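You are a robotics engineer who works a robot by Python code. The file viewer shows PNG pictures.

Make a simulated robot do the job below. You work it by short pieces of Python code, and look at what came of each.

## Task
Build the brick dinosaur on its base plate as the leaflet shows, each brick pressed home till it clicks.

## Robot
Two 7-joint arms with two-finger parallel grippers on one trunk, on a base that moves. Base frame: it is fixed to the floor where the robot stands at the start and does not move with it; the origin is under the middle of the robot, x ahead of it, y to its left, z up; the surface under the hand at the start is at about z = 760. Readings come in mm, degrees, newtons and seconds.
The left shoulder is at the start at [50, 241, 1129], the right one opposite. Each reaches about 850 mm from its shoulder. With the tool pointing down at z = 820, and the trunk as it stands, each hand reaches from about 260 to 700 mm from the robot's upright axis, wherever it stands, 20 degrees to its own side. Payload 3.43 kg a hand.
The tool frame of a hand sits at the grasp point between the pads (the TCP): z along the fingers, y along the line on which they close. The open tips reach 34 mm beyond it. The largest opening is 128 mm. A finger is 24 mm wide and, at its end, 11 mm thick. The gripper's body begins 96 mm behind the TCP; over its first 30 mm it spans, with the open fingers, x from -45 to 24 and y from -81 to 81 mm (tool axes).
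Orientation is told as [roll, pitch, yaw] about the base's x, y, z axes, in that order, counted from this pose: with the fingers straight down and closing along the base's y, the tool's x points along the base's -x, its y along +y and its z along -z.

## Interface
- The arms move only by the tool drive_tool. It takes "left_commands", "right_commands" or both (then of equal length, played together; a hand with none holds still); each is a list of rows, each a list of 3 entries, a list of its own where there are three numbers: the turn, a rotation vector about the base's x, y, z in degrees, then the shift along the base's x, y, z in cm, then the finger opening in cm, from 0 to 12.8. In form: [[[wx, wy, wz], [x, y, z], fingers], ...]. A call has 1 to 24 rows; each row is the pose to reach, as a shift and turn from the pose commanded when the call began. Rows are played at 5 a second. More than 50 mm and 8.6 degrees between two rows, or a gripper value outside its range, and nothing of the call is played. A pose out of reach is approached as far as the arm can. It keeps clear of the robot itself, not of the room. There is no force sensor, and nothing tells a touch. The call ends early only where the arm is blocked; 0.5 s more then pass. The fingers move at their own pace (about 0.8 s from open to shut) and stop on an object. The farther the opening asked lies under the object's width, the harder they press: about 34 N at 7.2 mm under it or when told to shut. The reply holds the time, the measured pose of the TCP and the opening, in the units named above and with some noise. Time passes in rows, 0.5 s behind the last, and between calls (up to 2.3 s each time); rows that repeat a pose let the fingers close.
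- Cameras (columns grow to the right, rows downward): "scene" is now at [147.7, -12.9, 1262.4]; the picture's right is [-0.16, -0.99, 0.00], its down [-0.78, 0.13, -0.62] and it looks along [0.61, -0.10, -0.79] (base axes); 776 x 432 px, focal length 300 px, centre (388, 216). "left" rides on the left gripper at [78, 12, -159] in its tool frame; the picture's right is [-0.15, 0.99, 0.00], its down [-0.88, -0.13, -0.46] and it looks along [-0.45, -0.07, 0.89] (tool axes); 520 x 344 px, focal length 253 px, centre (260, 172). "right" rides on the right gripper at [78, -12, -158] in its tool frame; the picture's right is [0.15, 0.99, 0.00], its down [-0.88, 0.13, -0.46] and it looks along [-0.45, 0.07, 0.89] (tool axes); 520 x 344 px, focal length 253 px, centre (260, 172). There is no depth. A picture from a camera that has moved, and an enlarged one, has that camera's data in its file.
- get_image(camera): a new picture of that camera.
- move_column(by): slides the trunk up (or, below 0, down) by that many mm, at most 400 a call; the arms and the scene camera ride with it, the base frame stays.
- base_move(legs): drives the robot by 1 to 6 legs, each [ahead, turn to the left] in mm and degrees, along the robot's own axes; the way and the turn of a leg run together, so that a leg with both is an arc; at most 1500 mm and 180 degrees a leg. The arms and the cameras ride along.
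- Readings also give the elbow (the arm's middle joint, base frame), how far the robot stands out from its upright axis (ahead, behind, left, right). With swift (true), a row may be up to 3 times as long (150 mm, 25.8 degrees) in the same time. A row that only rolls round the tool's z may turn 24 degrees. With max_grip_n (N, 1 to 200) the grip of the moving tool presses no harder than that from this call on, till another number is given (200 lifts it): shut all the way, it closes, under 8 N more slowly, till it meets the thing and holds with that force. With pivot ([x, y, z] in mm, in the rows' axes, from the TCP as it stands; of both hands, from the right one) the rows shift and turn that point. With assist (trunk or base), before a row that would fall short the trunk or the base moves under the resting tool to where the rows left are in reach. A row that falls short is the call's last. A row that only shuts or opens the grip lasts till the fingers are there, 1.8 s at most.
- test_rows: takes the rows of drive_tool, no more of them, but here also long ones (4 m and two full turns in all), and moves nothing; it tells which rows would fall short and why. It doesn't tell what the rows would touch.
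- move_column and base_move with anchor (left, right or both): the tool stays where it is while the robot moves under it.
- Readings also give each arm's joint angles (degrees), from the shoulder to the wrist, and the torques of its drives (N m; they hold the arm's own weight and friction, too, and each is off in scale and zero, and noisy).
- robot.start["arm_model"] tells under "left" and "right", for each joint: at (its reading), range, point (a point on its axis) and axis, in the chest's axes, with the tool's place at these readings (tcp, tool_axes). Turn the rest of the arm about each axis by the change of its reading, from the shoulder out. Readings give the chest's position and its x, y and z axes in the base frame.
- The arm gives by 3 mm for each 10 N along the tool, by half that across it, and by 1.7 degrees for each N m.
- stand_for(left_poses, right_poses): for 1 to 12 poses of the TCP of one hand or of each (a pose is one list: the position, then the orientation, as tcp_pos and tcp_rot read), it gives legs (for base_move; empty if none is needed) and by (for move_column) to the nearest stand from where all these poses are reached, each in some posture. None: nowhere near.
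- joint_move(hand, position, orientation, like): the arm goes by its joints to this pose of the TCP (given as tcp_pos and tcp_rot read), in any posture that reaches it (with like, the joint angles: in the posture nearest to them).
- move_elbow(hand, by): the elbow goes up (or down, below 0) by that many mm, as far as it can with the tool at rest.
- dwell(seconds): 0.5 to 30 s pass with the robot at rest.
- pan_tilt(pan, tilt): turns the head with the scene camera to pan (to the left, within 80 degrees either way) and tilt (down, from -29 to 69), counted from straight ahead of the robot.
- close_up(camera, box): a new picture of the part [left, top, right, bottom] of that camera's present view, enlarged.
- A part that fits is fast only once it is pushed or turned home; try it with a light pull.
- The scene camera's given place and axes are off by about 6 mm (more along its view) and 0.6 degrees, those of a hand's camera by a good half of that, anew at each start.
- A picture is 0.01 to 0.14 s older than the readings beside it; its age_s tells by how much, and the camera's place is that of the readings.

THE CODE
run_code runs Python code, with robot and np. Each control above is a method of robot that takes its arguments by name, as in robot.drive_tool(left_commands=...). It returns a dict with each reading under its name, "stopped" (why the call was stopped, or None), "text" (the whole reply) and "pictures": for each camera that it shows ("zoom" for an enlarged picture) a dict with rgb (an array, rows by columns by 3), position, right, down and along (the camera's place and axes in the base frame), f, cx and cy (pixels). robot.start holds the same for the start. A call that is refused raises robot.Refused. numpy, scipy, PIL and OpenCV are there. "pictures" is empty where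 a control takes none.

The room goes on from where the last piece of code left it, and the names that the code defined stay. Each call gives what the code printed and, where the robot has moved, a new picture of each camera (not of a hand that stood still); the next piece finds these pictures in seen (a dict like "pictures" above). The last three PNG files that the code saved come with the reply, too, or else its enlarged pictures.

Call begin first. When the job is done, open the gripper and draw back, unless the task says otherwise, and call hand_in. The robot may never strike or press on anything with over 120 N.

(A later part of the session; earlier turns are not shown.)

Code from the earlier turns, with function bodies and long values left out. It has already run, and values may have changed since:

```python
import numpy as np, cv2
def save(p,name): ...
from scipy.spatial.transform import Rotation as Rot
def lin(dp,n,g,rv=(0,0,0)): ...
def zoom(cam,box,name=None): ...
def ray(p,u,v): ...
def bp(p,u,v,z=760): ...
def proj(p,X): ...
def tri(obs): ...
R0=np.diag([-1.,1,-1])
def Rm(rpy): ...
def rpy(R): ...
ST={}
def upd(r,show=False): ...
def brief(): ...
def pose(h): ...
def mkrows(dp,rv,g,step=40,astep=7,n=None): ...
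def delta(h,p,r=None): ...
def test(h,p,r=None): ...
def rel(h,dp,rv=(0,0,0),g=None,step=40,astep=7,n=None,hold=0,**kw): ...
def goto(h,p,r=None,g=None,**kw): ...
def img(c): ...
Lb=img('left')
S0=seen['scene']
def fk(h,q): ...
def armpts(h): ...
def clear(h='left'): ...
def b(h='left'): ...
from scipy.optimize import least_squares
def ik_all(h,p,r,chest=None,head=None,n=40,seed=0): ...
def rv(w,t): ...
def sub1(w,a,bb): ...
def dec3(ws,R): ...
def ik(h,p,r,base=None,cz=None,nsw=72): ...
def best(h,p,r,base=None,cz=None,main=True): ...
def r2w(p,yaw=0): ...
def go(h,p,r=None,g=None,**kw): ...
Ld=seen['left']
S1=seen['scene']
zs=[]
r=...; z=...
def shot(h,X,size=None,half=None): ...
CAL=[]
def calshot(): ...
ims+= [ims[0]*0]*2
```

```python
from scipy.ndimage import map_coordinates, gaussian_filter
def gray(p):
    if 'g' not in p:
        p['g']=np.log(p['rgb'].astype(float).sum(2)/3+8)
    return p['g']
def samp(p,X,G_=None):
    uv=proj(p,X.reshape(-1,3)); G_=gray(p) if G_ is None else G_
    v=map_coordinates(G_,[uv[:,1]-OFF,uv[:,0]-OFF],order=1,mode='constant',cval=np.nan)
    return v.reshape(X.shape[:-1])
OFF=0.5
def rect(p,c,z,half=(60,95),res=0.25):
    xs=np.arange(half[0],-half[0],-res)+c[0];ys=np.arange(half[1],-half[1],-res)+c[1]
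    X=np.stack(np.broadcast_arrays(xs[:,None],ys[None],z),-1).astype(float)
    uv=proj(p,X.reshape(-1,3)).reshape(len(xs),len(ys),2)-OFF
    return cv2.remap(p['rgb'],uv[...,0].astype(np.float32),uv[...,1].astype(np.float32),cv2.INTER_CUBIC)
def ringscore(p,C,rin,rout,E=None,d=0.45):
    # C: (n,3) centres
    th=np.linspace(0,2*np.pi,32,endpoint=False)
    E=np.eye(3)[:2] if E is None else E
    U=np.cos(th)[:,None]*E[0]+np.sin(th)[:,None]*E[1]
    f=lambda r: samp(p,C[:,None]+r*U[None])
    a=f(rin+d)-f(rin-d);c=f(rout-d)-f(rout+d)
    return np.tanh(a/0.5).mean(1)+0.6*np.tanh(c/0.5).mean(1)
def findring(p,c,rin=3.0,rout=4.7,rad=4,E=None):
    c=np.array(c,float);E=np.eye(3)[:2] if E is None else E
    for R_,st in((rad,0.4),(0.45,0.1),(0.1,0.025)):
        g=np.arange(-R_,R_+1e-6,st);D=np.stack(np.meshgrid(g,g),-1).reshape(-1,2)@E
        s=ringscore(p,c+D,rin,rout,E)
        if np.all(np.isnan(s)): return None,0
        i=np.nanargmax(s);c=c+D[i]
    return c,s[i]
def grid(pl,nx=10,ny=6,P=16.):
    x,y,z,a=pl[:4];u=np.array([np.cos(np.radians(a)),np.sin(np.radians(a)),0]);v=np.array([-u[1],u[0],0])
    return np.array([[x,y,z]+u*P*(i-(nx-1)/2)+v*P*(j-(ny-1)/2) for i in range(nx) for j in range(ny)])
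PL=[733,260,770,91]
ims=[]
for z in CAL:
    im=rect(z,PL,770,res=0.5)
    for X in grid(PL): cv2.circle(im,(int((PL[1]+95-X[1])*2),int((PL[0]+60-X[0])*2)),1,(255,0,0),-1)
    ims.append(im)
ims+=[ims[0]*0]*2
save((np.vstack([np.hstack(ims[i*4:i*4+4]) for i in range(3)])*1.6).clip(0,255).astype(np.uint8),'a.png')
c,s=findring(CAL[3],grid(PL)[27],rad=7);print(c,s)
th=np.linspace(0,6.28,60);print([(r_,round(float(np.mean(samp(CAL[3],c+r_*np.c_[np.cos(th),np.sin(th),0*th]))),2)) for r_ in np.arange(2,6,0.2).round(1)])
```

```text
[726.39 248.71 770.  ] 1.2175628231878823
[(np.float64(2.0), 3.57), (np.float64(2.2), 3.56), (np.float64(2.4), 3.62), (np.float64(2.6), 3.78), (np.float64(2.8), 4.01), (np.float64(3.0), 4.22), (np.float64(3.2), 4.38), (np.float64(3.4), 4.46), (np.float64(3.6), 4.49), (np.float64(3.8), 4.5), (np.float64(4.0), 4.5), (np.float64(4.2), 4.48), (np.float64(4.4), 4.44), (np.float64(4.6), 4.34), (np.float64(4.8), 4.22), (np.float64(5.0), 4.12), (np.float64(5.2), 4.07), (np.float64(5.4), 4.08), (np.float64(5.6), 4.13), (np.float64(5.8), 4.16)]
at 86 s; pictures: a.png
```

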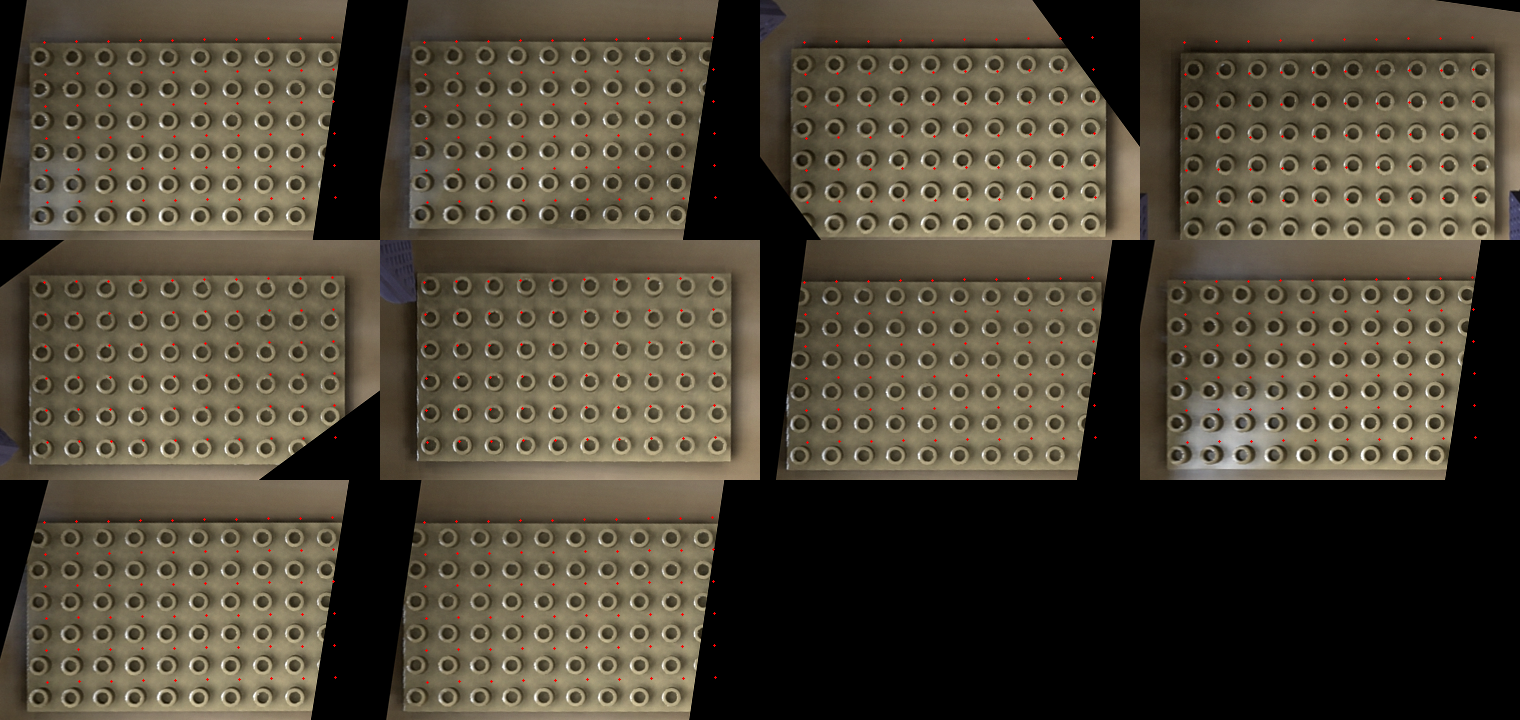

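```python
offs=[(-8.5,3),(-8,2.5),(-12,1),(-14.5,-3.5),(-4.5,3.5),(-3,-.5),(-8,3),(-7.5,4),(-9,4),(-9,4)]
OBS=[]
for k,(z,o) in enumerate(zip(CAL,offs)):
    Gd=grid([733+o[0],260+o[1],770,90.1]);n=0
    for i,X in enumerate(Gd):
        c,s=findring(z,X,2.85,4.7,rad=2.8)
        if c is not None and s>0.6 and np.linalg.norm(c-X)<2.7:
            OBS.append((k,i,proj(z,c)[0],s));n+=1
    print(k,n,end='; ')
def corr(p,c,Rt=None):
    """apply the mount correction c (shift in camera axes mm, rotvec deg in camera axes, f scale)"""
    A=np.array([p['right'],p['down'],p['along']]).T
    U,_,Vt=np.linalg.svd(A);A=U@Vt
    q=dict(p);q['position']=np.array(p['position'])+A@np.array(c[:3])
    A2=A@Rot.from_rotvec(c[3:6],degrees=True).as_matrix()
    q['right'],q['down'],q['along']=A2.T
    if len(c)>6: q['f']=p['f']*(1+c[6]/100)
    return q
K=np.array([o[0] for o in OBS]);I=np.array([o[1] for o in OBS]);UV=np.array([o[2] for o in OBS])
def res(x,fs=False):
    Gd=grid(x[:4],P=x[4]);c=x[5:12] if fs else x[5:11];out=np.zeros((len(K),2))
    for k,z in enumerate(CAL):
        m=K==k;q=corr(z,c)
        d=(Gd[I[m]]-q['position'])@q['along']
        out[m]=(proj(q,Gd[I[m]])-UV[m])*d[:,None]/q['f']
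    return out.ravel()
for fs in(False,True):
    s=least_squares(res,np.r_[724,260,770,90,16,np.zeros(7 if fs else 6)],args=(fs,),loss='soft_l1',f_scale=0.3)
    e=s.fun.reshape(-1,2);print('\n',np.round(s.x,3).tolist(),'rms',e.std(0))
    for k in range(len(CAL)): print(k,e[K==k].mean(0),e[K==k].std(0))
    if not fs: sol=s.x
```

```text
0 55; 1 54; 2 58; 3 60; 4 57; 5 60; 6 53; 7 54; 8 54; 9 53; 
 [724.779, 257.882, 768.428, 89.99, 16.253, 1.833, -0.4, -5.713, 0.859, -0.492, -0.173] rms [0.57 0.29]
0 [-0.03  0.19] [0.09 0.2 ]
1 [ 0.17 -0.06] [0.21 0.17]
2 [0.33 0.17] [0.1  0.09]
3 [-1.27 -0.6 ] [0.09 0.07]
4 [-0.16 -0.01] [0.17 0.11]
5 [-0.15  0.24] [0.17 0.07]
6 [ 0.45 -0.1 ] [0.11 0.1 ]
7 [0.88 0.13] [0.17 0.05]
8 [-0.44  0.02] [0.13 0.21]
9 [-0.03 -0.29] [0.18 0.3 ]

 [724.7, 257.958, 767.6, 89.946, 16.368, 1.997, -1.855, -0.599, 0.566, -0.537, -0.129, -2.429] rms [0.58 0.25]
0 [-0.04  0.07] [0.06 0.13]
1 [ 0.16 -0.02] [0.13 0.09]
2 [0.35 0.11] [0.17 0.08]
3 [-1.35 -0.54] [0.13 0.07]
4 [-0.14 -0.01] [0.21 0.08]
5 [-0.17  0.24] [0.16 0.09]
6 [ 0.44 -0.16] [0.18 0.18]
7 [0.85 0.12] [0.18 0.13]
8 [-0.37  0.03] [0.1  0.17]
9 [-0.03 -0.11] [0.09 0.21]
at 86 s; pictures: none, as the robot has not moved
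```

```python
def projd(q,X,k1=0,fs=0):
    X=np.atleast_2d(X)-q['position'];a=X@q['along'];x=X@q['right']/a;y=X@q['down']/a
    s_=(1+k1*(x*x+y*y))*(1+fs)
    return np.c_[q['cx']+q['f']*x*s_,q['cy']+q['f']*y*s_]
Gd=grid([724.7,258,770,90],P=16)
def res2(x,mode):
    out=np.zeros((len(K),2))
    for k,z in enumerate(CAL):
        m=K==k;q=corr(z,x[2+6*k:8+6*k]);d=(Gd[I[m]]-q['position'])@q['along']
        out[m]=(projd(q,Gd[I[m]],x[0]*mode[0],x[1]*mode[1])-UV[m])*d[:,None]/q['f']
    return out.ravel()
for mode in((0,0),(1,0),(0,1),(1,1)):
    s=least_squares(res2,np.zeros(62),args=(mode,),loss='soft_l1',f_scale=0.2)
    print(mode,np.round(s.x[:2],4).tolist(),'rms',round(s.fun.std(),4))
    if mode in((0,0),(1,1)): print(s.x[2:].reshape(-1,6))
for z in CAL:
    A=np.array([z['right'],z['down'],z['along']]).T
    print(z['R'].T@(z['position']-z['tcp']), np.round((z['R'].T@A)[:,2],4).tolist(), z['f'],z['cx'],z['cy'],z['full']['f'])
```

```text
(0, 0) [32.684, -33.7064] rms 0.0335
[[-0.08 -2.93 -3.31  0.3  -0.1  -0.05]
 [ 0.35 -3.34 -2.77  0.24 -0.03 -0.11]
 [-0.93 -2.85 -2.6   0.36  0.07 -0.03]
 [-1.84 -3.34 -2.93  0.4  -0.06 -0.05]
 [-0.74 -4.97 -2.34  0.1  -0.04  0.03]
 [-1.54 -3.61 -2.86  0.28  0.18 -0.  ]
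 [-0.   -4.05 -1.96  0.24 -0.04 -0.01]
 [ 0.79 -2.93 -2.13  0.45 -0.09 -0.1 ]
 [-0.79 -4.33 -2.61  0.15 -0.12  0.1 ]
 [-1.1  -4.69 -4.18  0.25 -0.03 -0.05]]
(1, 0) [0.0004, 80.3256] rms 0.0335
(0, 1) [-31.9227, -0.0008] rms 0.0334
(1, 1) [-0.0012, -0.002] rms 0.0334
[[-0.06 -2.91 -2.75  0.31 -0.1  -0.05]
 [ 0.37 -3.34 -2.32  0.24 -0.04 -0.11]
 [-0.95 -2.86 -2.    0.36  0.07 -0.03]
 [-1.85 -3.38 -2.36  0.4  -0.06 -0.05]
 [-0.71 -5.01 -1.74  0.09 -0.05  0.03]
 [-1.52 -3.65 -2.31  0.27  0.18 -0.  ]
 [ 0.02 -4.03 -1.34  0.25 -0.05 -0.01]
 [ 0.8  -3.   -1.58  0.43 -0.09 -0.1 ]
 [-0.79 -4.34 -2.01  0.15 -0.12  0.1 ]
 [-1.07 -4.74 -3.48  0.24 -0.03 -0.05]]
[  78.33   11.11 -157.71] [-0.4525, -0.0675, 0.8891] 641.1 261.3 272.2 252.7
[  78.6    11.06 -158.66] [-0.4492, -0.0691, 0.8907] 496.8 262.0 296.8 252.7
[  79.11   12.73 -159.68] [-0.4515, -0.0692, 0.8896] 677.4 273.4 295.3 252.7
[  77.79   11.69 -157.44] [-0.4528, -0.0644, 0.8893] 616.6 272.2 319.6 252.7
[  78.08   11.88 -159.62] [-0.4495, -0.0667, 0.8907] 668.8 260.0 314.9 252.7
[  78.81   10.87 -158.82] [-0.4516, -0.0672, 0.8897] 611.2 239.4 324.4 252.7
[  77.63   10.98 -159.61] [-0.4527, -0.0667, 0.8891] 699.0 248.9 243.9 252.7
[  77.64   11.83 -159.96] [-0.4511, -0.068, 0.8898] 630.0 270.0 376.4 252.7
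[  77.24   12.24 -159.57] [-0.4499, -0.0671, 0.8905] 673.9 325.3 301.3 252.7
[  77.15   12.11 -157.69] [-0.4523, -0.0682, 0.8893] 786.9 267.8 383.7 252.7
at 86 s; pictures: none, as the robot has not moved
```

```python
def res3(x):
    Gd=grid(x[:4],P=16);c=x[4:10];out=np.zeros((len(K),2))
    for k,z in enumerate(CAL):
        m=K==k;q=corr(z,c);d=(Gd[I[m]]-q['position'])@q['along']
        out[m]=(proj(q,Gd[I[m]])-UV[m])*d[:,None]/q['f']
    return out.ravel()
s=least_squares(res3,np.r_[724,260,770,90,np.zeros(6)]);print(np.round(s.x,3).tolist(),s.fun.std())
sol16=s.x
r=go('left',[725,255,880],[0,0,90])
FZ={}
for g in (12.8,8.0,3.2,1.6,0):
    rel('left',[0,0,0],g=g,hold=2);upd(robot.dwell(seconds=0.5))
    if g==12.8:
        FZ['L']=(zoom('left',[135,135,221,192]),ST['left_grip_width'],pose('left'));FZ['R']=(zoom('left',[310,115,396,172]),ST['left_grip_width'],pose('left'))
    elif g==8:
        FZ['L8']=(zoom('left',[165,130,251,187]),ST['left_grip_width'],pose('left'));FZ['R8']=(zoom('left',[275,115,361,172]),ST['left_grip_width'],pose('left'))
    else: FZ[g]=(zoom('left',[217,120,303,177]),ST['left_grip_width'],pose('left'))
    print(ST['left_grip_width'])
def br(im,k=2.0): return (255*(im/255.)**(1/k)).astype(np.uint8)
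save(br(np.vstack([np.hstack([FZ[k][0]['rgb'] for k in ks]) for ks in (('L','R'),('L8','R8'))]),1.6),'a.png')
save(br(np.vstack([np.hstack([FZ[k][0]['rgb'] for k in ks]) for ks in ((3.2,1.6),(0,0))]),1.6),'b.png')
```

```text
[725.011, 257.578, 770.432, 89.839, 1.562, -0.323, -3.209, 0.925, -0.508, -0.028] 0.44069925734602833
128.0
80.1
32.3
16.4
0.0
at 96 s; pictures: scene, left, a.png, b.png
```

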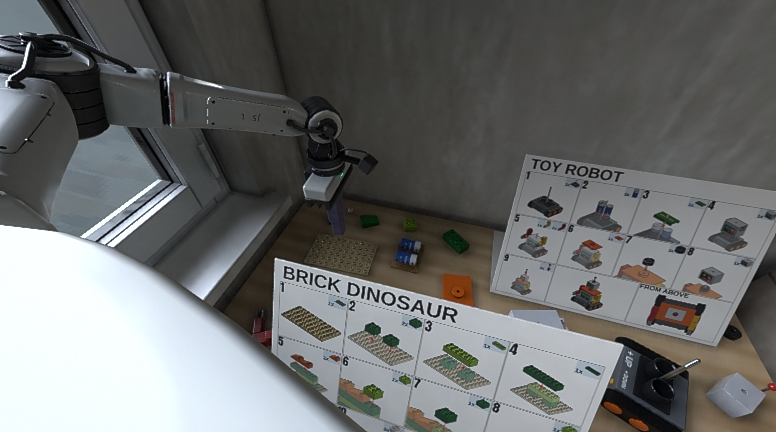

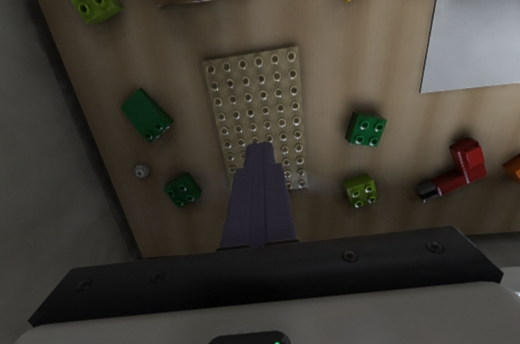

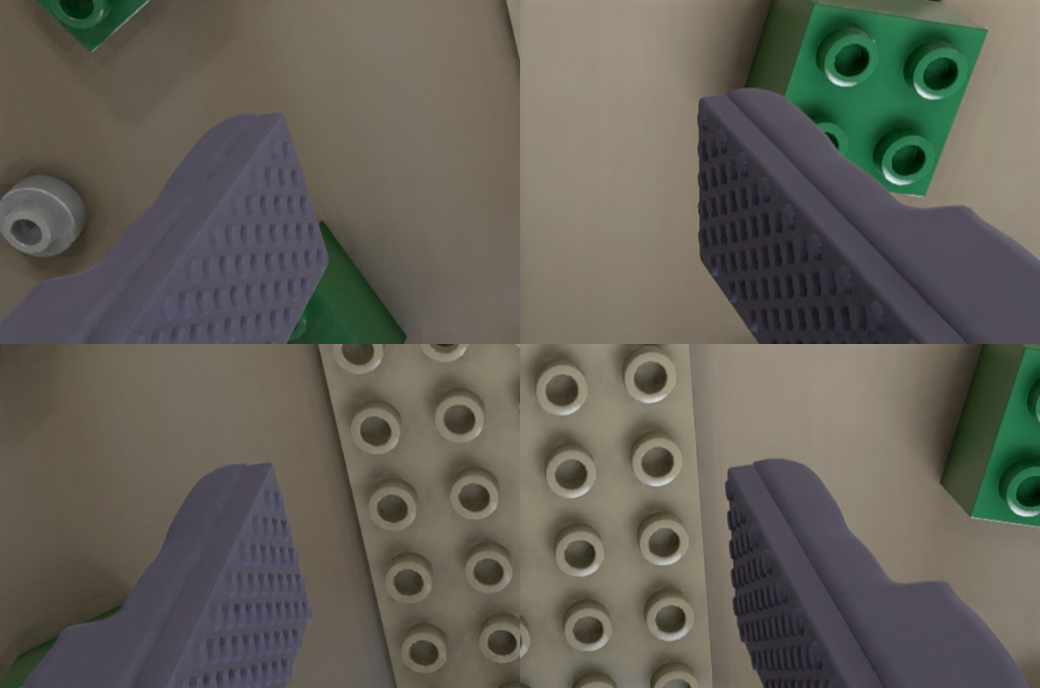

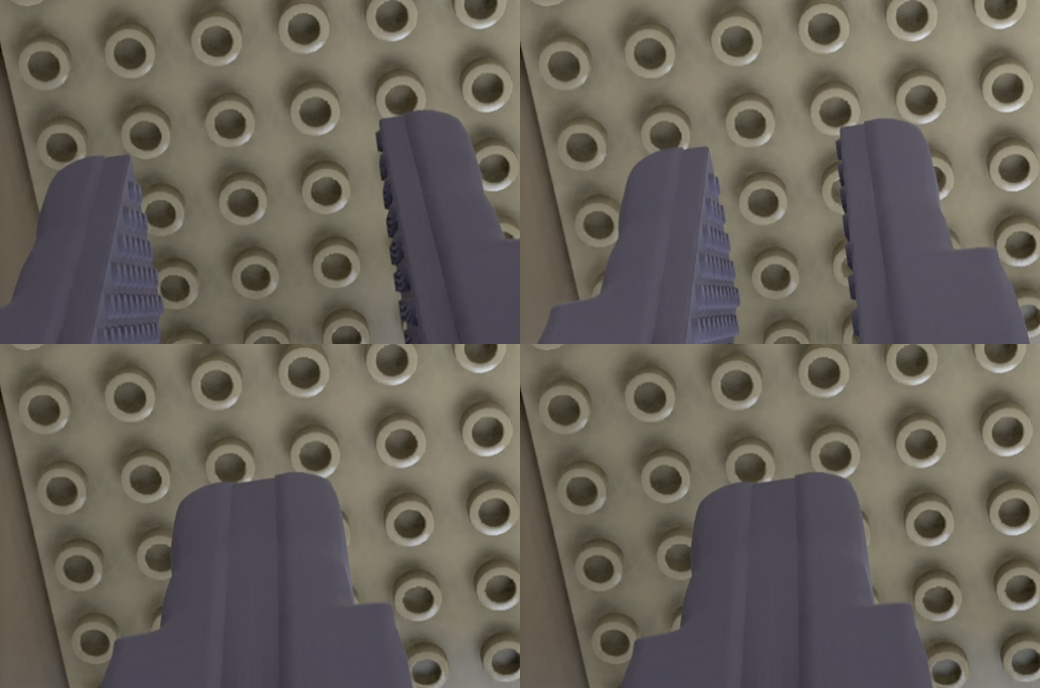

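```python
ob=[('L',-1,281,113),('R',1,179,98),('L8',-1,272,119),('R8',1,208,124),(3.2,-1,128,155),(3.2,1,380,120),(1.6,-1,188,147),(1.6,1,320,127)]
def cproj(z,Xc): return np.array([z['cx']+z['f']*Xc[0]/Xc[2],z['cy']+z['f']*Xc[1]/Xc[2]])
def resf(x):
    C=x[:3];Y=np.array([1,x[3],x[4]]);Y/=np.linalg.norm(Y)
    return np.concatenate([cproj(FZ[k][0],C+sd*(FZ[k][1]/2+x[5])*Y)-[u+.5,v+.5] for k,sd,u,v in ob])
s=least_squares(resf,[0,-20,200,0,0,0]);print(s.x,s.fun)
Cc=s.x[:3];Yc=np.array([1,s.x[3],s.x[4]]);Yc/=np.linalg.norm(Yc)
# nominal mount averaged
ps=[];As=[]
for z in CAL+[dict(v[0],tcp=v[2][0],R=v[2][1]) for v in [FZ['L']]]:
    ps.append(z['R'].T@(z['position']-z['tcp']));As.append(z['R'].T@np.array([z['right'],z['down'],z['along']]).T)
pn=np.mean(ps,0);An=Rot.from_matrix(As).mean().as_matrix();print(pn,An)
for c in (np.zeros(6),sol16[4:],sol[5:],[-0.6,-3.7,-2.8,0.28,0,0]):
    A2=An@Rot.from_rotvec(c[3:],degrees=True).as_matrix();p2=pn+An@np.array(c[:3])
    far=[]
    for k,sd,u,v in(('L',-1,328,258),('R',1,180,258)):
        z=FZ[k][0];d=A2@np.array([(u-z['cx'])/z['f'],(v-z['cy'])/z['f'],1]);zz=(p2+A2@Cc)[2];far.append(p2+d*(zz-p2[2])/d[2])
    print(np.array(c),'tip near edge in tool',p2+A2@Cc,'Y',np.round(A2@Yc,4).tolist(),far)
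```

```text
[ -0.78 -23.7  205.23  -0.13  -0.06   0.86] [ 0.51  0.15 -0.09  0.17 -1.28  0.12  0.24  0.06  1.4  -0.12 -0.61 -0.69 -0.66 -0.37  0.49  0.69]
[  78.1    11.62 -158.87] [[-0.15 -0.88 -0.45]
 [ 0.99 -0.13 -0.07]
 [ 0.   -0.46  0.89]]
[0. 0. 0. 0. 0. 0.] tip near edge in tool [ 6.41  0.13 34.54] Y [0.0005, 1.0, 0.0038] [array([-16.53, -64.75,  34.54]), array([-16.62,  64.89,  34.54])]
[ 1.56 -0.32 -3.21  0.92 -0.51 -0.03] tip near edge in tool [11.29  0.59 32.97] Y [-0.003, 1.0, 0.0094] [array([-11.41, -64.37,  32.97]), array([-11.62,  65.05,  32.97])]
[ 1.83 -0.4  -5.71  0.86 -0.49 -0.17] tip near edge in tool [12.23  0.99 30.69] Y [-0.0006, 0.9999, 0.0105] [array([-10.67, -63.94,  30.69]), array([-10.51,  65.5 ,  30.69])]
[-0.6  -3.7  -2.8   0.28  0.    0.  ] tip near edge in tool [11.96  0.35 34.09] Y [0.0005, 1.0, 0.003] [array([-10.91, -64.47,  34.09]), array([-11.05,  65.09,  34.09])]
at 96 s; pictures: none, as the robot has not moved
```

```python
CL=np.array([-0.9,-3.3,-2.8,0.28,0,0])
A2=An@Rot.from_rotvec(CL[3:],degrees=True).as_matrix();p2=pn+An@CL[:3]
print(p2+A2@Cc)
MOUNT={'left':(p2,A2)};CC={'left':CL,'right':np.zeros(6)}
def look(X,half=30,h='left'):
    z=shot(h,X,half=half); q=corr(z,CC[h]); q['full']=corr(z['full'],CC[h]); return q
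rel('left',[0,0,0],g=8,hold=1)
go('left',[750,270,900],[0,0,90]);upd(robot.dwell(seconds=0.5))
V1={k:look(X) for k,X in dict(gf=[832,318,780],wh=[875,283,770],sl=[845,220,775],gn=[612,270,780],ln=[614,352,780]).items()}
F1=V1['gf']['full']
go('left',[790,250,900],[0,0,5]);upd(robot.dwell(seconds=0.5))
V2={k:look(X) for k,X in dict(gf=[832,318,780],wh=[875,283,770],sl=[845,220,775],lf=[858,110,780]).items()}
F2=V2['gf']['full'];b()
def mosaic(ims,n=3,k=1.4):
    ims=[br(i['rgb'] if isinstance(i,dict) else i,k) for i in ims]
    while len(ims)%n: ims.append(ims[0]*0)
    return np.vstack([np.hstack(ims[i:i+n]) for i in range(0,len(ims),n)])
save(mosaic(list(V1.values())+[F1]),'a.png');save(mosaic(list(V2.values())+[F2]),'b.png')
```

```text
[11.65  0.   33.91]
left [791.3, 251.4, 901.6] [0.2, -0.3, 5.2] w 79.8 elb [552.8, 405.7, 1229.3] q [92.6, 57.4, -111.3, 74.5, -83.5, 71.8, -137.4] clr [229, 231, 278] t 101.7
at 102 s; pictures: scene, left, a.png, b.png
```

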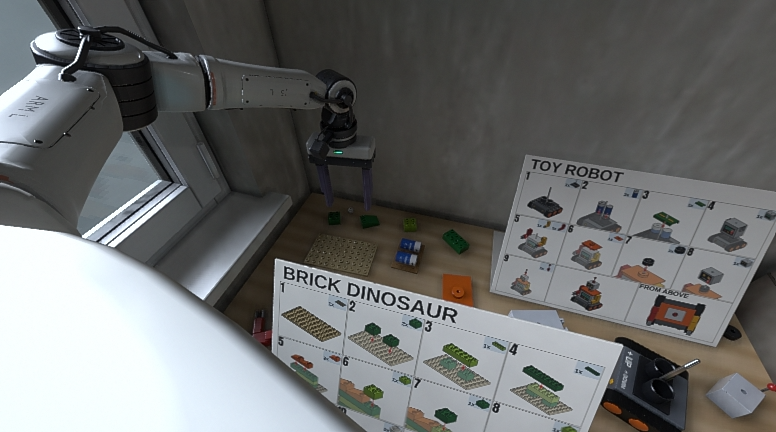

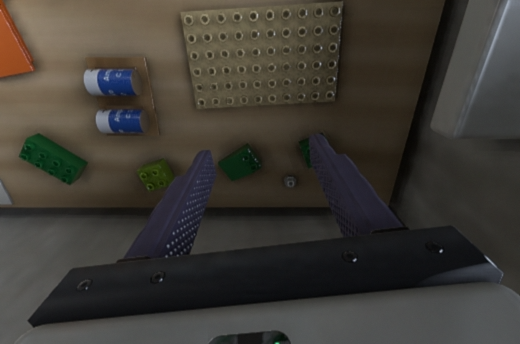

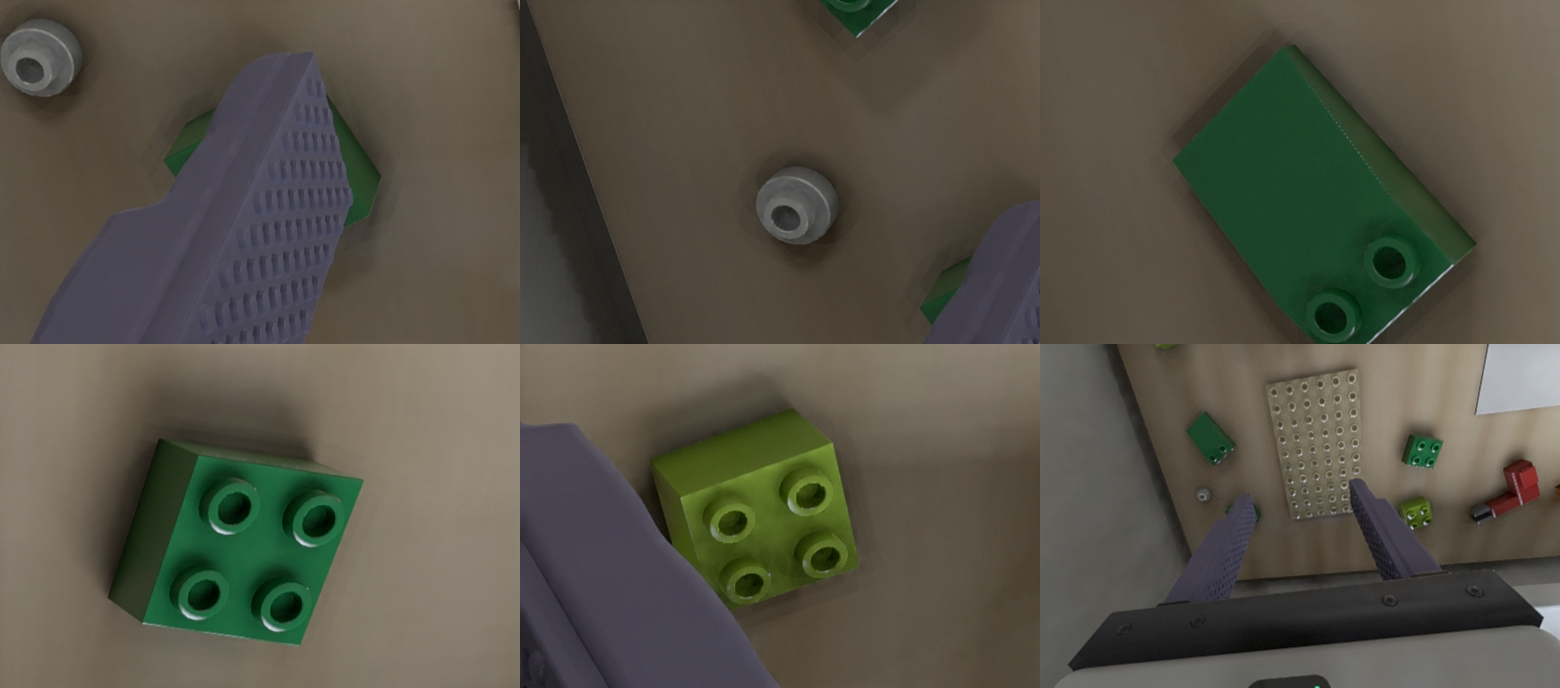

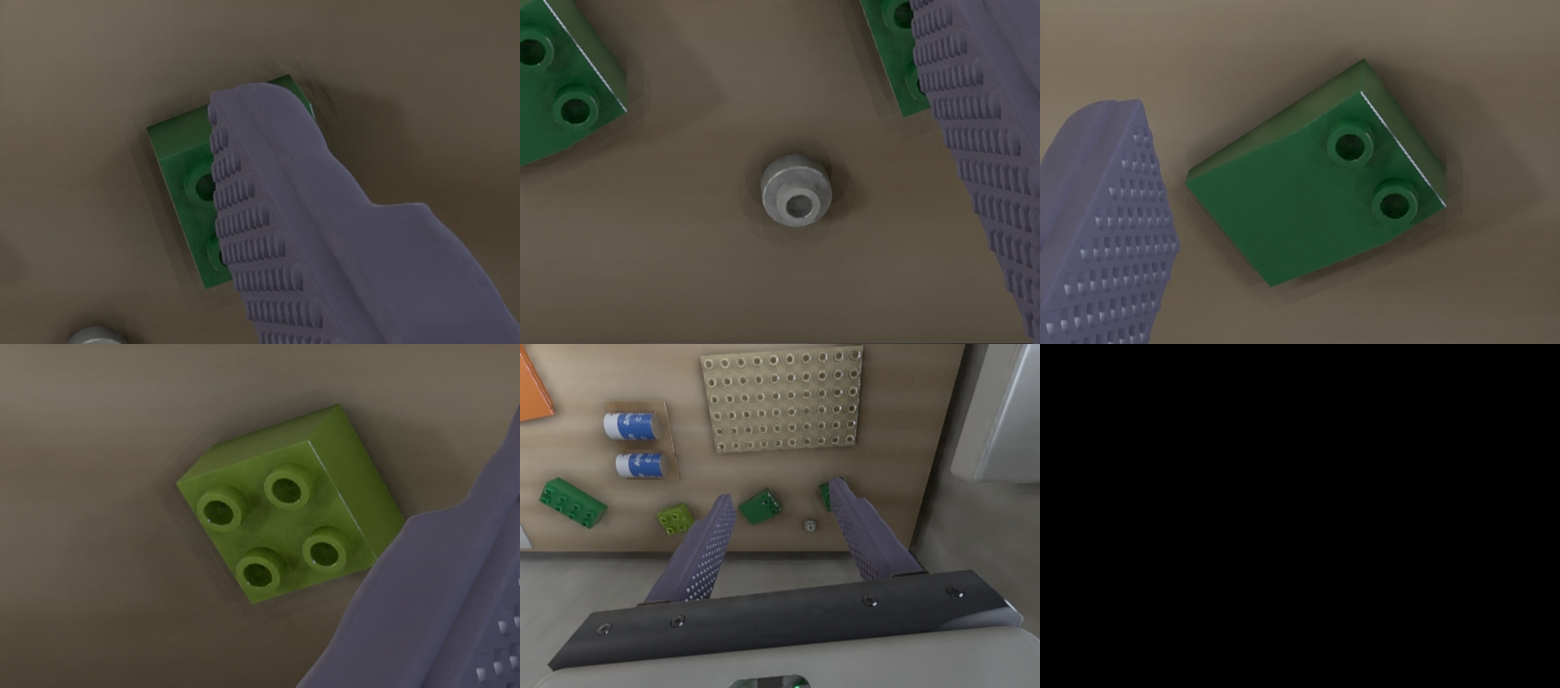

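```python
a,c=V1['sl'],V2['sl']
pts={}
for n,u,v in(('lowN',(244,47),(146,183)),('lowF',(133,161),(232,286)),('lowNb',(255,44),(150,170)),('hiNb',(436,243),(325,59)),('hiN',(412,267),(321,93)),('s1',(351,262),(310,146)),('s2',(293,316),(355,205))):
    X,e=tri([(a,*u),(c,*v)]);pts[n]=X;print(n,X,e)
print('white top',tri([(V1['wh'],266,215),(V2['wh'],279,205)]))
print('edge',[bp(F2,*uv) for uv in((20,207),(110,207),(250,204),(385,203))],[bp(F1,*uv) for uv in((67,5),(120,150),(150,215))])
print('wall',[bp(F2,*uv,z=745) for uv in((20,215),(250,213))])
print('sill',tri([(F2,432,127),(F1,240,240)]) )
g=V1['gn']
for uv in((229,508-344),(315,520-344),(200,593-344),(282,606-344)):
    c_,s_=findring(g,bp(g,*uv,784),2.85,4.7,2);print(c_,s_)
print([bp(g,*uv,779.2) for uv in((197,456-344),(363,479-344),(300,645-344),(144,623-344))])
print([bp(g,*uv,760) for uv in((160,439-344),(108,596-344))])
```

```text
lowN [843.78 193.76 768.97] [array([-0.3,  0.2]), array([-0.1, -0.3])]
lowF [870.71 209.59 768.36] [array([ 0.7, -0.4]), array([0.3, 0.6])]
lowNb [843.95 193.67 762.17] [array([ 0.2, -0.2]), array([0.1, 0.2])]
hiNb [820.63 233.95 761.19] [array([ 0.2, -0.1]), array([0.1, 0.2])]
hiN [820.08 234.11 782.37] [array([ 1. , -0.7]), array([0.4, 1. ])]
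s1 [830.14 231.16 785.1 ] [array([ 0.3, -0.2]), array([0.1, 0.3])]
s2 [843.96 239.24 784.52] [array([-0.4,  0.3]), array([-0.2, -0.4])]
white top (array([877.18, 286.54, 770.23]), [array([-0.2,  0.2]), array([-0.1, -0.3])])
edge [array([900.23, -99.88, 760.  ]), array([907.45,  28.71, 760.  ]), array([913.55, 229.67, 760.  ]), array([922.63, 422.17, 760.  ])] [array([924.59, 123.12, 760.  ]), array([934.16, 278.93, 760.  ]), array([931.39, 382.14, 760.  ])]
wall [array([ 924.19, -124.75,  745.  ]), array([940.23, 227.24, 745.  ])]
sill (array([822.69, 483.97, 722.08]), [array([-1.4, -2.2]), array([-1.4,  1.6])])
[618.37 261.19 784.  ] 1.3610075531107522
[603.3  265.81 784.  ] 1.3667607586494512
[623.15 276.47 784.  ] 1.3882761440693223
[607.92 281.11 784.  ] 1.371670285648921
[array([623.52, 251.83, 779.2 ]), array([593.55, 260.5 , 779.2 ]), array([602.29, 290.41, 779.2 ]), array([631.85, 281.59, 779.2 ])]
[array([622.87, 251.95, 760.  ]), array([631.94, 281.33, 760.  ])]
at 102 s; pictures: none, as the robot has not moved
```

```python
HB=19.2;HS=4.5;ZT=760.0
def kindinfo(kind):
    if kind=='plate': return dict(L=10,W=6,h=6,studs=[(16*(i-4.5),16*(j-2.5)) for i in range(10) for j in range(6)])
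    if kind=='slope': return dict(L=3,W=2,h=HB,studs=[(-16,-8),(-16,8)])   # low end toward +u
    if kind=='round': return dict(L=1,W=1,h=6.4,studs=[(0,0)])
    L=int(kind);return dict(L=L,W=2,h=HB,studs=[(16*(i-(L-1)/2),16*(j-.5)) for i in range(L) for j in range(2)])
def Rb_(P): 
    return Rot.from_euler('xyz',[P[4] if len(P)>4 else 0,P[5] if len(P)>5 else 0,P[3]],degrees=True).as_matrix()
def studs(kind,P):
    k=kindinfo(kind);return np.array([[a,c,k['h']+HS] for a,c in k['studs']])@Rb_(P).T+np.array(P[:3])
def edges(kind,P):
    k=kindinfo(kind);l=k['L']*8-.1;w=k['W']*8-.1;h=k['h'];E=[]
    th=np.linspace(0,2*np.pi,25)
    if kind=='round':
        for z in(0,h): E.append(np.c_[l*np.cos(th),l*np.sin(th),z+0*th])
    else:
        prof=[(-l,0),(l,0),(l,6.4),(-8,h),(-l,h),(-l,0)] if kind=='slope' else [(-l,0),(l,0),(l,h),(-l,h),(-l,0)]
        for s_ in(-w,w): E.append(np.array([[a,s_,z] for a,z in prof]))
        for a,z in prof[:-1]: E.append(np.array([[a,-w,z],[a,w,z]]))
    for a,c in k['studs']: E.append(np.c_[a+4.7*np.cos(th),c+4.7*np.sin(th),h+HS+0*th])
    return [e@Rb_(P).T+np.array(P[:3]) for e in E]
def overlay(q,items,sc=2,k=1.4):
    im=cv2.resize(br(q['rgb'],k),None,fx=sc,fy=sc,interpolation=cv2.INTER_CUBIC)
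    for it,col in zip(items,[(255,0,0),(0,255,255),(255,255,0),(255,0,255)]*4):
        for e in edges(*it):
            cv2.polylines(im,[np.round((proj(q,e)*sc-.5)*16).astype(np.int32)],False,col,1,cv2.LINE_AA,4)
    return im
def coarse(q,kind,P,rad=10,arange=45):
    S_=studs(kind,P);R_=np.max(np.linalg.norm(S_[:,:2]-np.array(P[:2]),axis=1))+rad+1
    g=np.arange(-R_,R_,0.5);XY=np.stack(np.meshgrid(g,g,indexing='ij'),-1).reshape(-1,2)
    M=np.nan_to_num(ringscore(q,np.c_[XY+np.array(P[:2]),np.full(len(XY),S_[0,2])],2.85,4.7,d=0.6)).reshape(len(g),len(g))
    s_=np.arange(-rad,rad+.1,0.5);D=np.stack(np.meshgrid(s_,s_,indexing='ij'),-1).reshape(-1,2);bst=(-9,None)
    for a in np.arange(-arange,arange+.1,1.0):
        O=studs(kind,[0,0,0,P[3]+a])[:,:2]
        Z=(D[:,None]+O[None]+R_)/0.5
        sc=map_coordinates(M,[Z[...,0],Z[...,1]],order=1).mean(1);i=np.argmax(sc)
        if sc[i]>bst[0]: bst=(sc[i],[P[0]+D[i,0],P[1]+D[i,1],P[2],P[3]+a])
    return bst[1],bst[0]
def rings(qs,kind,P,rad=1.2,thr=0.55,idx=None):
    ob=[]
    for q in qs:
        for i,X in enumerate(studs(kind,P)):
            if idx is not None and i not in idx: continue
            uv=proj(q,X)[0]
            if not(0<uv[0]<q['rgb'].shape[1] and 0<uv[1]<q['rgb'].shape[0]): continue
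            c,s_=findring(q,X,2.85,4.7,rad)
            if c is not None and s_>thr and np.linalg.norm(c-X)<rad+.3: ob.append((q,i,proj(q,c)[0],s_))
    return ob
def fit(qs,kind,P,free=(0,1,3),rad=1.2,thr=0.55,idx=None,quiet=False):
    if isinstance(qs,dict): qs=[qs]
    P=np.r_[P,np.zeros(6-len(P))].astype(float);free=list(free)
    for it in range(2):
        ob=rings(qs,kind,P,rad if it==0 else 0.8,thr,idx)
        if len(ob)*2<len(free): print('too few rings',len(ob));return None
        def f(x):
            Q=P.copy();Q[free]=x;S_=studs(kind,Q)
            return np.concatenate([(proj(q,S_[i])[0]-uv)*((S_[i]-q['position'])@q['along'])/q['f'] for q,i,uv,_ in ob])
        s_=least_squares(f,P[free],loss='soft_l1',f_scale=0.1);P[free]=s_.x
    if not quiet: print(kind,np.round(P,2).tolist(),'n',len(ob),'rms %.3f'%np.sqrt(np.mean(s_.fun**2)))
    return P
print(fit(V1['gn'],'2',coarse(V1['gn'],'2',[613,271,760,0])[0],free=(0,1,2,3)))
go('left',[815,315,880],[0,0,12],g=12.8);upd(robot.dwell(seconds=0.5))
q=look([832,318,780],30)
P,s_=coarse(q,'2',[832,318,760,12]);P=fit(q,'2',P,free=(0,1,2,3));save(overlay(q,[('2',P)]),'a.png');b()
```

```text
2 [612.69, 271.47, 759.22, -17.09, 0.0, 0.0] n 4 rms 0.051
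[612.69 271.47 759.22 -17.09   0.     0.  ]
2 [832.18, 316.77, 760.06, 19.02, 0.0, 0.0] n 4 rms 0.062
left [816.2, 313.6, 875.8] [0.0, -0.1, 11.9] w 127.9 elb [547.0, 409.5, 1214.1] q [87.8, 57.9, -110.1, 62.2, -80.6, 70.1, -144.0] clr [222, 234, 309] t 103.1
at 103 s; pictures: scene, left, a.png
```

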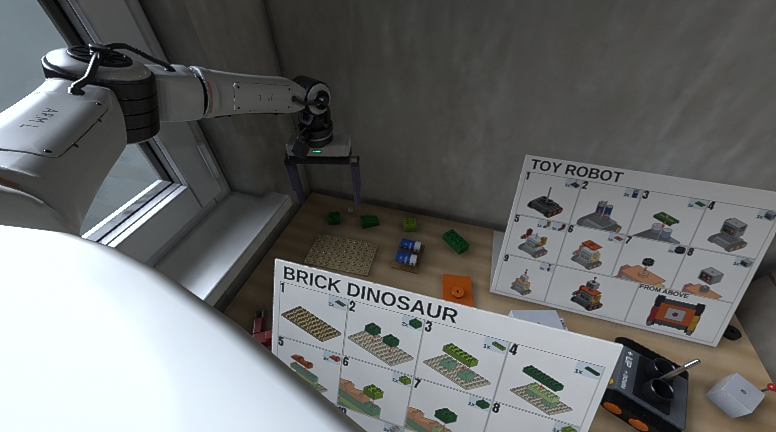

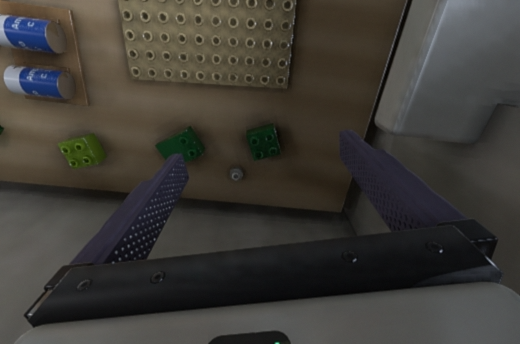

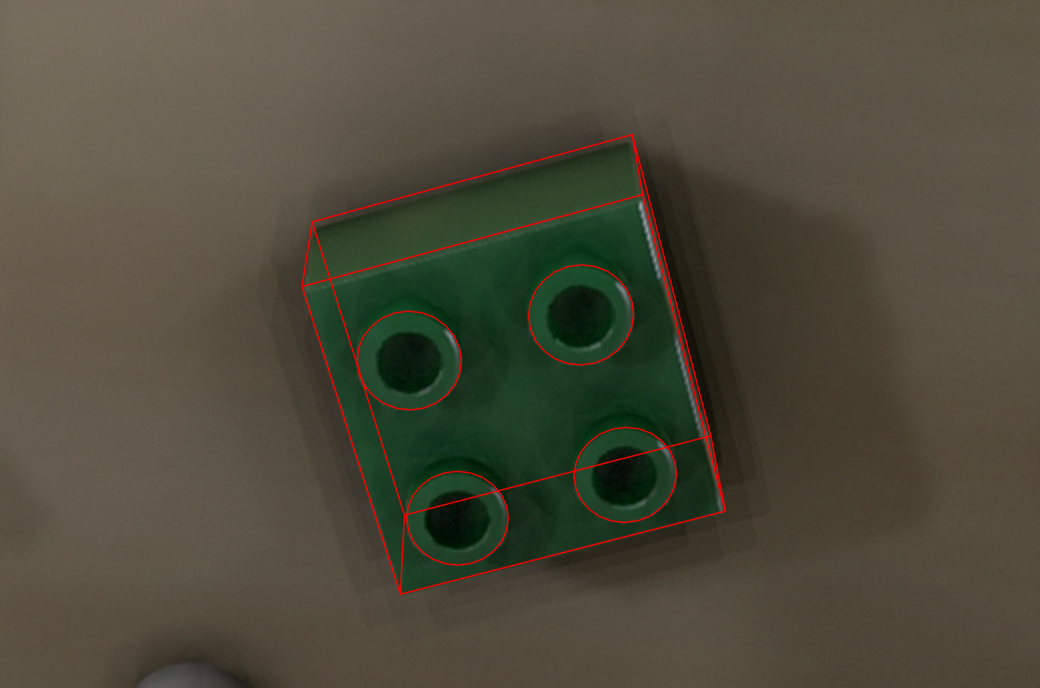

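```python
def toolof(q,h='left'):
    pm,Am=MOUNT[h];A=np.array([q['right'],q['down'],q['along']]).T
    R=A@Am.T; return q['position']-R@pm,R
def drel(q,p,r,h='left'):
    p0,Rc=toolof(q,h);Rt=r if np.ndim(r)==2 else Rm(r)
    return np.array(p,float)-p0,Rot.from_matrix(Rt@Rc.T).as_rotvec(degrees=True)
def settle(s=0.5): upd(robot.dwell(seconds=s))
def fingers(q,h='left',w=None):
    p0,R=toolof(q,h);w=ST[h+'_grip_width'] if w is None else w
    return [np.array([[11.6,s*w/2,34],[-11.6,s*w/2,34],[-11.6,s*(w/2+11),34],[11.6,s*(w/2+11),34],[11.6,s*w/2,34]])@R.T+p0 for s in(-1,1)]
dp,rr=drel(q,[P[0],P[1],ZT+34+32],[0,0,P[3]]);print(dp,rr)
rel('left',dp,rr,g=5.4,step=20);settle();b();print(ST['chest position'])
q=look([P[0],P[1],775],34);P=fit(q,'2',P,free=(0,1,2,3),rad=3);print(drel(q,[P[0],P[1],P[2]+34+8],[0,0,P[3]]))
save(overlay(q,[('2',P)]),'a.png')
```

```text
[ 15.     4.11 -52.61] [-0.03  0.13  7.15]
left [832.1, 316.4, 825.0] [0.2, 0.0, 19.0] w 54.3 elb [562.0, 381.0, 1183.7] q [79.5, 51.3, -108.7, 49.1, -76.9, 65.5, -143.4] clr [192, 204, 325] t 104.9
[155.6, 35.5, 1226.1]
2 [831.29, 317.78, 760.38, 18.92, 0.0, 0.0] n 4 rms 0.037
(array([ -0.74,  -0.27, -23.45]), array([-0.15, -0.03, -0.16]))
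at 105 s; pictures: scene, left, a.png
```

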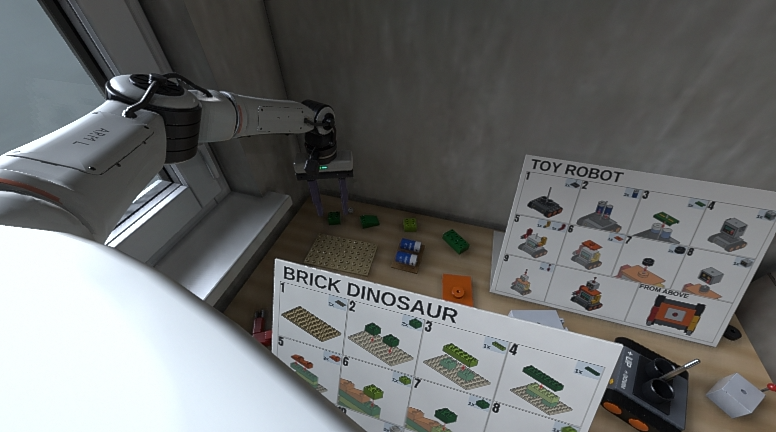

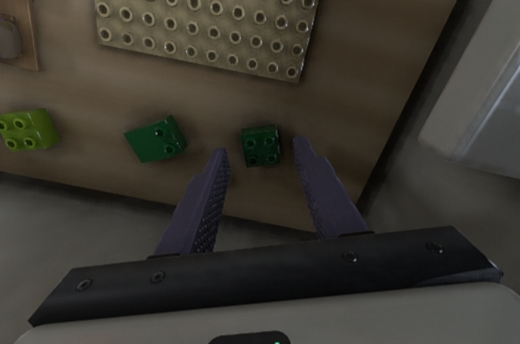

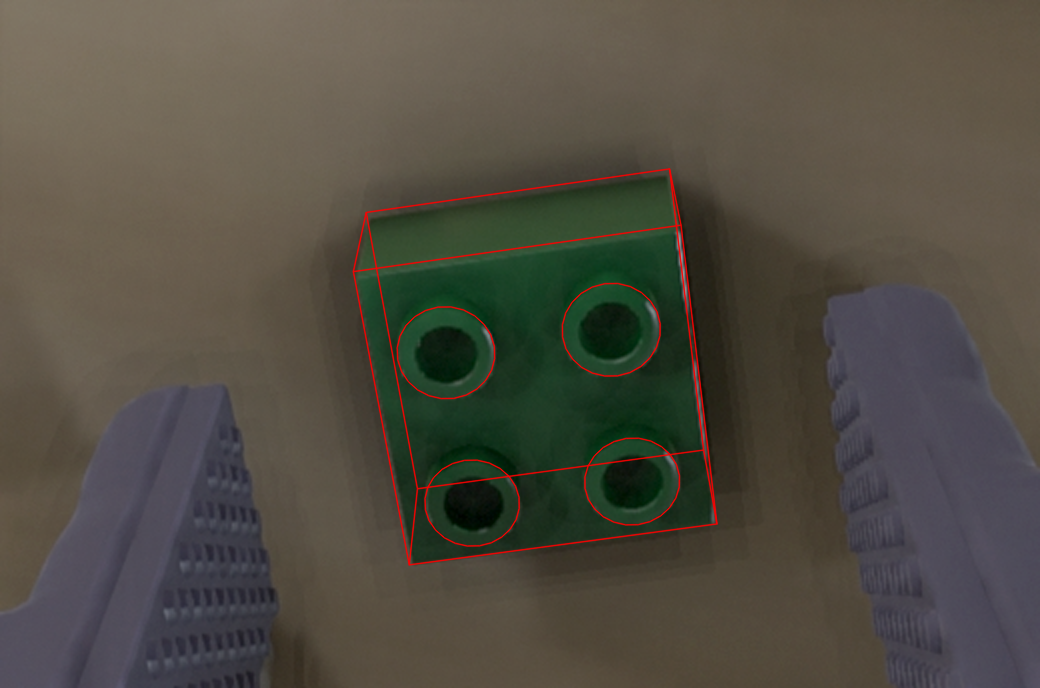

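```python
def inhand(q,P,h='left'):
    p0,R=toolof(q,h);return R.T@(np.array(P[:3])-p0),R.T@Rb_(P)
def held(q,H,h='left'):
    p0,R=toolof(q,h);e=Rot.from_matrix(R@H[1]).as_euler('xyz',degrees=True)
    return np.r_[p0+R@H[0],e[2],e[0],e[1]]
dp,rr=drel(q,[P[0],P[1],P[2]+34+7],[0,0,P[3]])
rel('left',dp,rr,step=8);settle()
q=look([P[0],P[1],775],30);P=fit(q,'2',P,free=(0,1,2,3),rad=3);print('before grip',inhand(q,P)[0])
rel('left',[0,0,0],g=2.2,hold=2);settle();print('w',ST['left_grip_width'])
q=look([P[0],P[1],775],30);P=fit(q,'2',P,free=(0,1,2,3),rad=3);H=inhand(q,P);print('gripped',H[0],rpy(H[1]@R0))
rel('left',[0,0,40],step=15);settle()
q=look(np.array(ST['left_tcp_pos'])-[0,0,25],30);P=fit(q,'2',held(q,H),free=(0,1,2,3),rad=2);H=inhand(q,P);print('lifted',H[0]);b()
save(overlay(q,[('2',P)]),'a.png')
```

```text
2 [830.7, 316.58, 759.04, 19.07, 0.0, 0.0] n 4 rms 0.084
before grip [-0.46 -1.41 42.45]
w 30.5
2 [830.02, 318.06, 759.3, 19.49, 0.0, 0.0] n 4 rms 0.109
gripped [-0.29  0.2  42.09] [-179.6     0.17  179.62]
2 [831.4, 319.15, 800.53, 19.22, -0.01, -0.07] n 4 rms 0.118
lifted [-0.3   0.15 42.16]
left [830.7, 319.3, 843.0] [-0.3, 0.1, 19.0] w 30.5 elb [565.4, 389.8, 1190.1] q [81.3, 53.3, -107.8, 51.6, -77.8, 67.2, -142.9] clr [201, 214, 325] t 109.9
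at 110 s; pictures: scene, left, a.png
```

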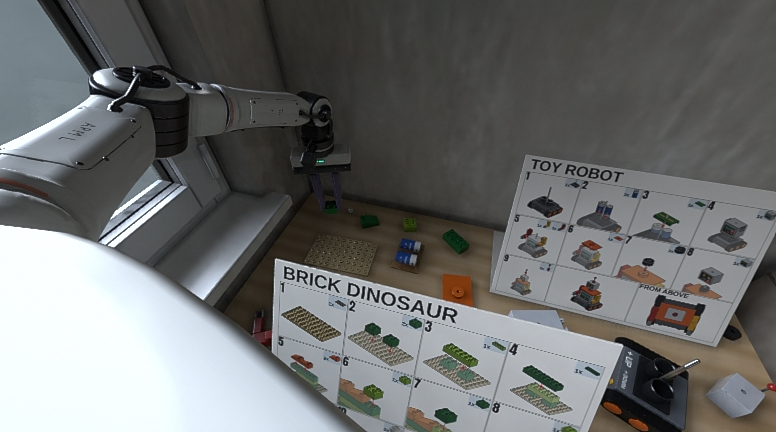

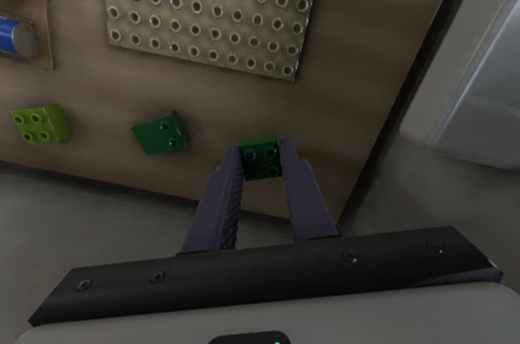

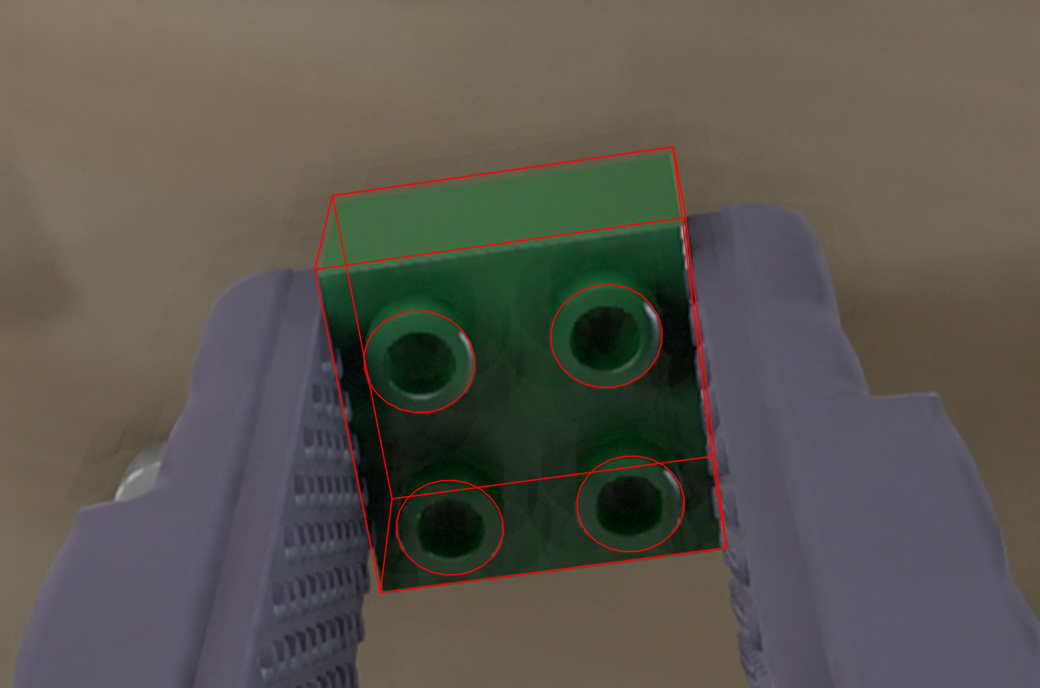

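```python
PLP=np.array([724.7,258,759.5,90,0,0.])
def target(PLq,u,v,layer,yaw=0):
    R=Rb_(PLq);X=np.array(PLq[:3])+R@np.array([u,v,6+layer*HB])
    return X,R@rv([0,0,1],np.radians(yaw))
def toolfor(X,R,H):
    Rt=R@H[1].T;return X-Rt@H[0],Rt
print(H[1])
X,R=target(PLP,32,0,0)
pt,Rt=toolfor(X+[0,0,35],R,H);print(pt,rpy(Rt))
go('left',pt+[0,0,10],Rt);go('left',pt-[0,0,20],Rt,step=15);settle();b()
qp=look([PLP[0],PLP[1]+5,770],62)
Pp=fit(qp,'plate',PLP,free=range(6),rad=2.5,thr=0.8)
qb=look(np.array(ST['left_tcp_pos'])-[0,0,25],26);Pb=fit(qb,'2',held(qb,H),free=(0,1,2,3),rad=1.5);print(inhand(qb,Pb)[0])
print(qp['position'],qb['position'])
save(overlay(qp,[('plate',Pp),('2',Pb)]),'a.png')
```

```text
[[-1.    0.    0.  ]
 [ 0.    1.   -0.01]
 [-0.   -0.01 -1.  ]]
[724.56 289.82 842.66] [-0.4   0.17 89.87]
left [724.0, 290.6, 820.2] [-0.3, 0.2, 90.1] w 30.5 elb [516.7, 454.3, 1207.3] q [82.1, 67.4, -112.3, 87.0, -91.7, 59.8, -47.8] clr [240, 187, 213] t 114.6
plate [724.66, 258.74, 759.51, 89.95, 0.14, -0.08] n 31 rms 0.047
2 [723.63, 291.59, 780.03, 89.84, 0.16, 0.16] n 4 rms 0.128
[ 0.11  0.25 40.91]
[711.87 210.41 981.21] [711.87 210.41 981.21]
at 115 s; pictures: scene, left, a.png
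```

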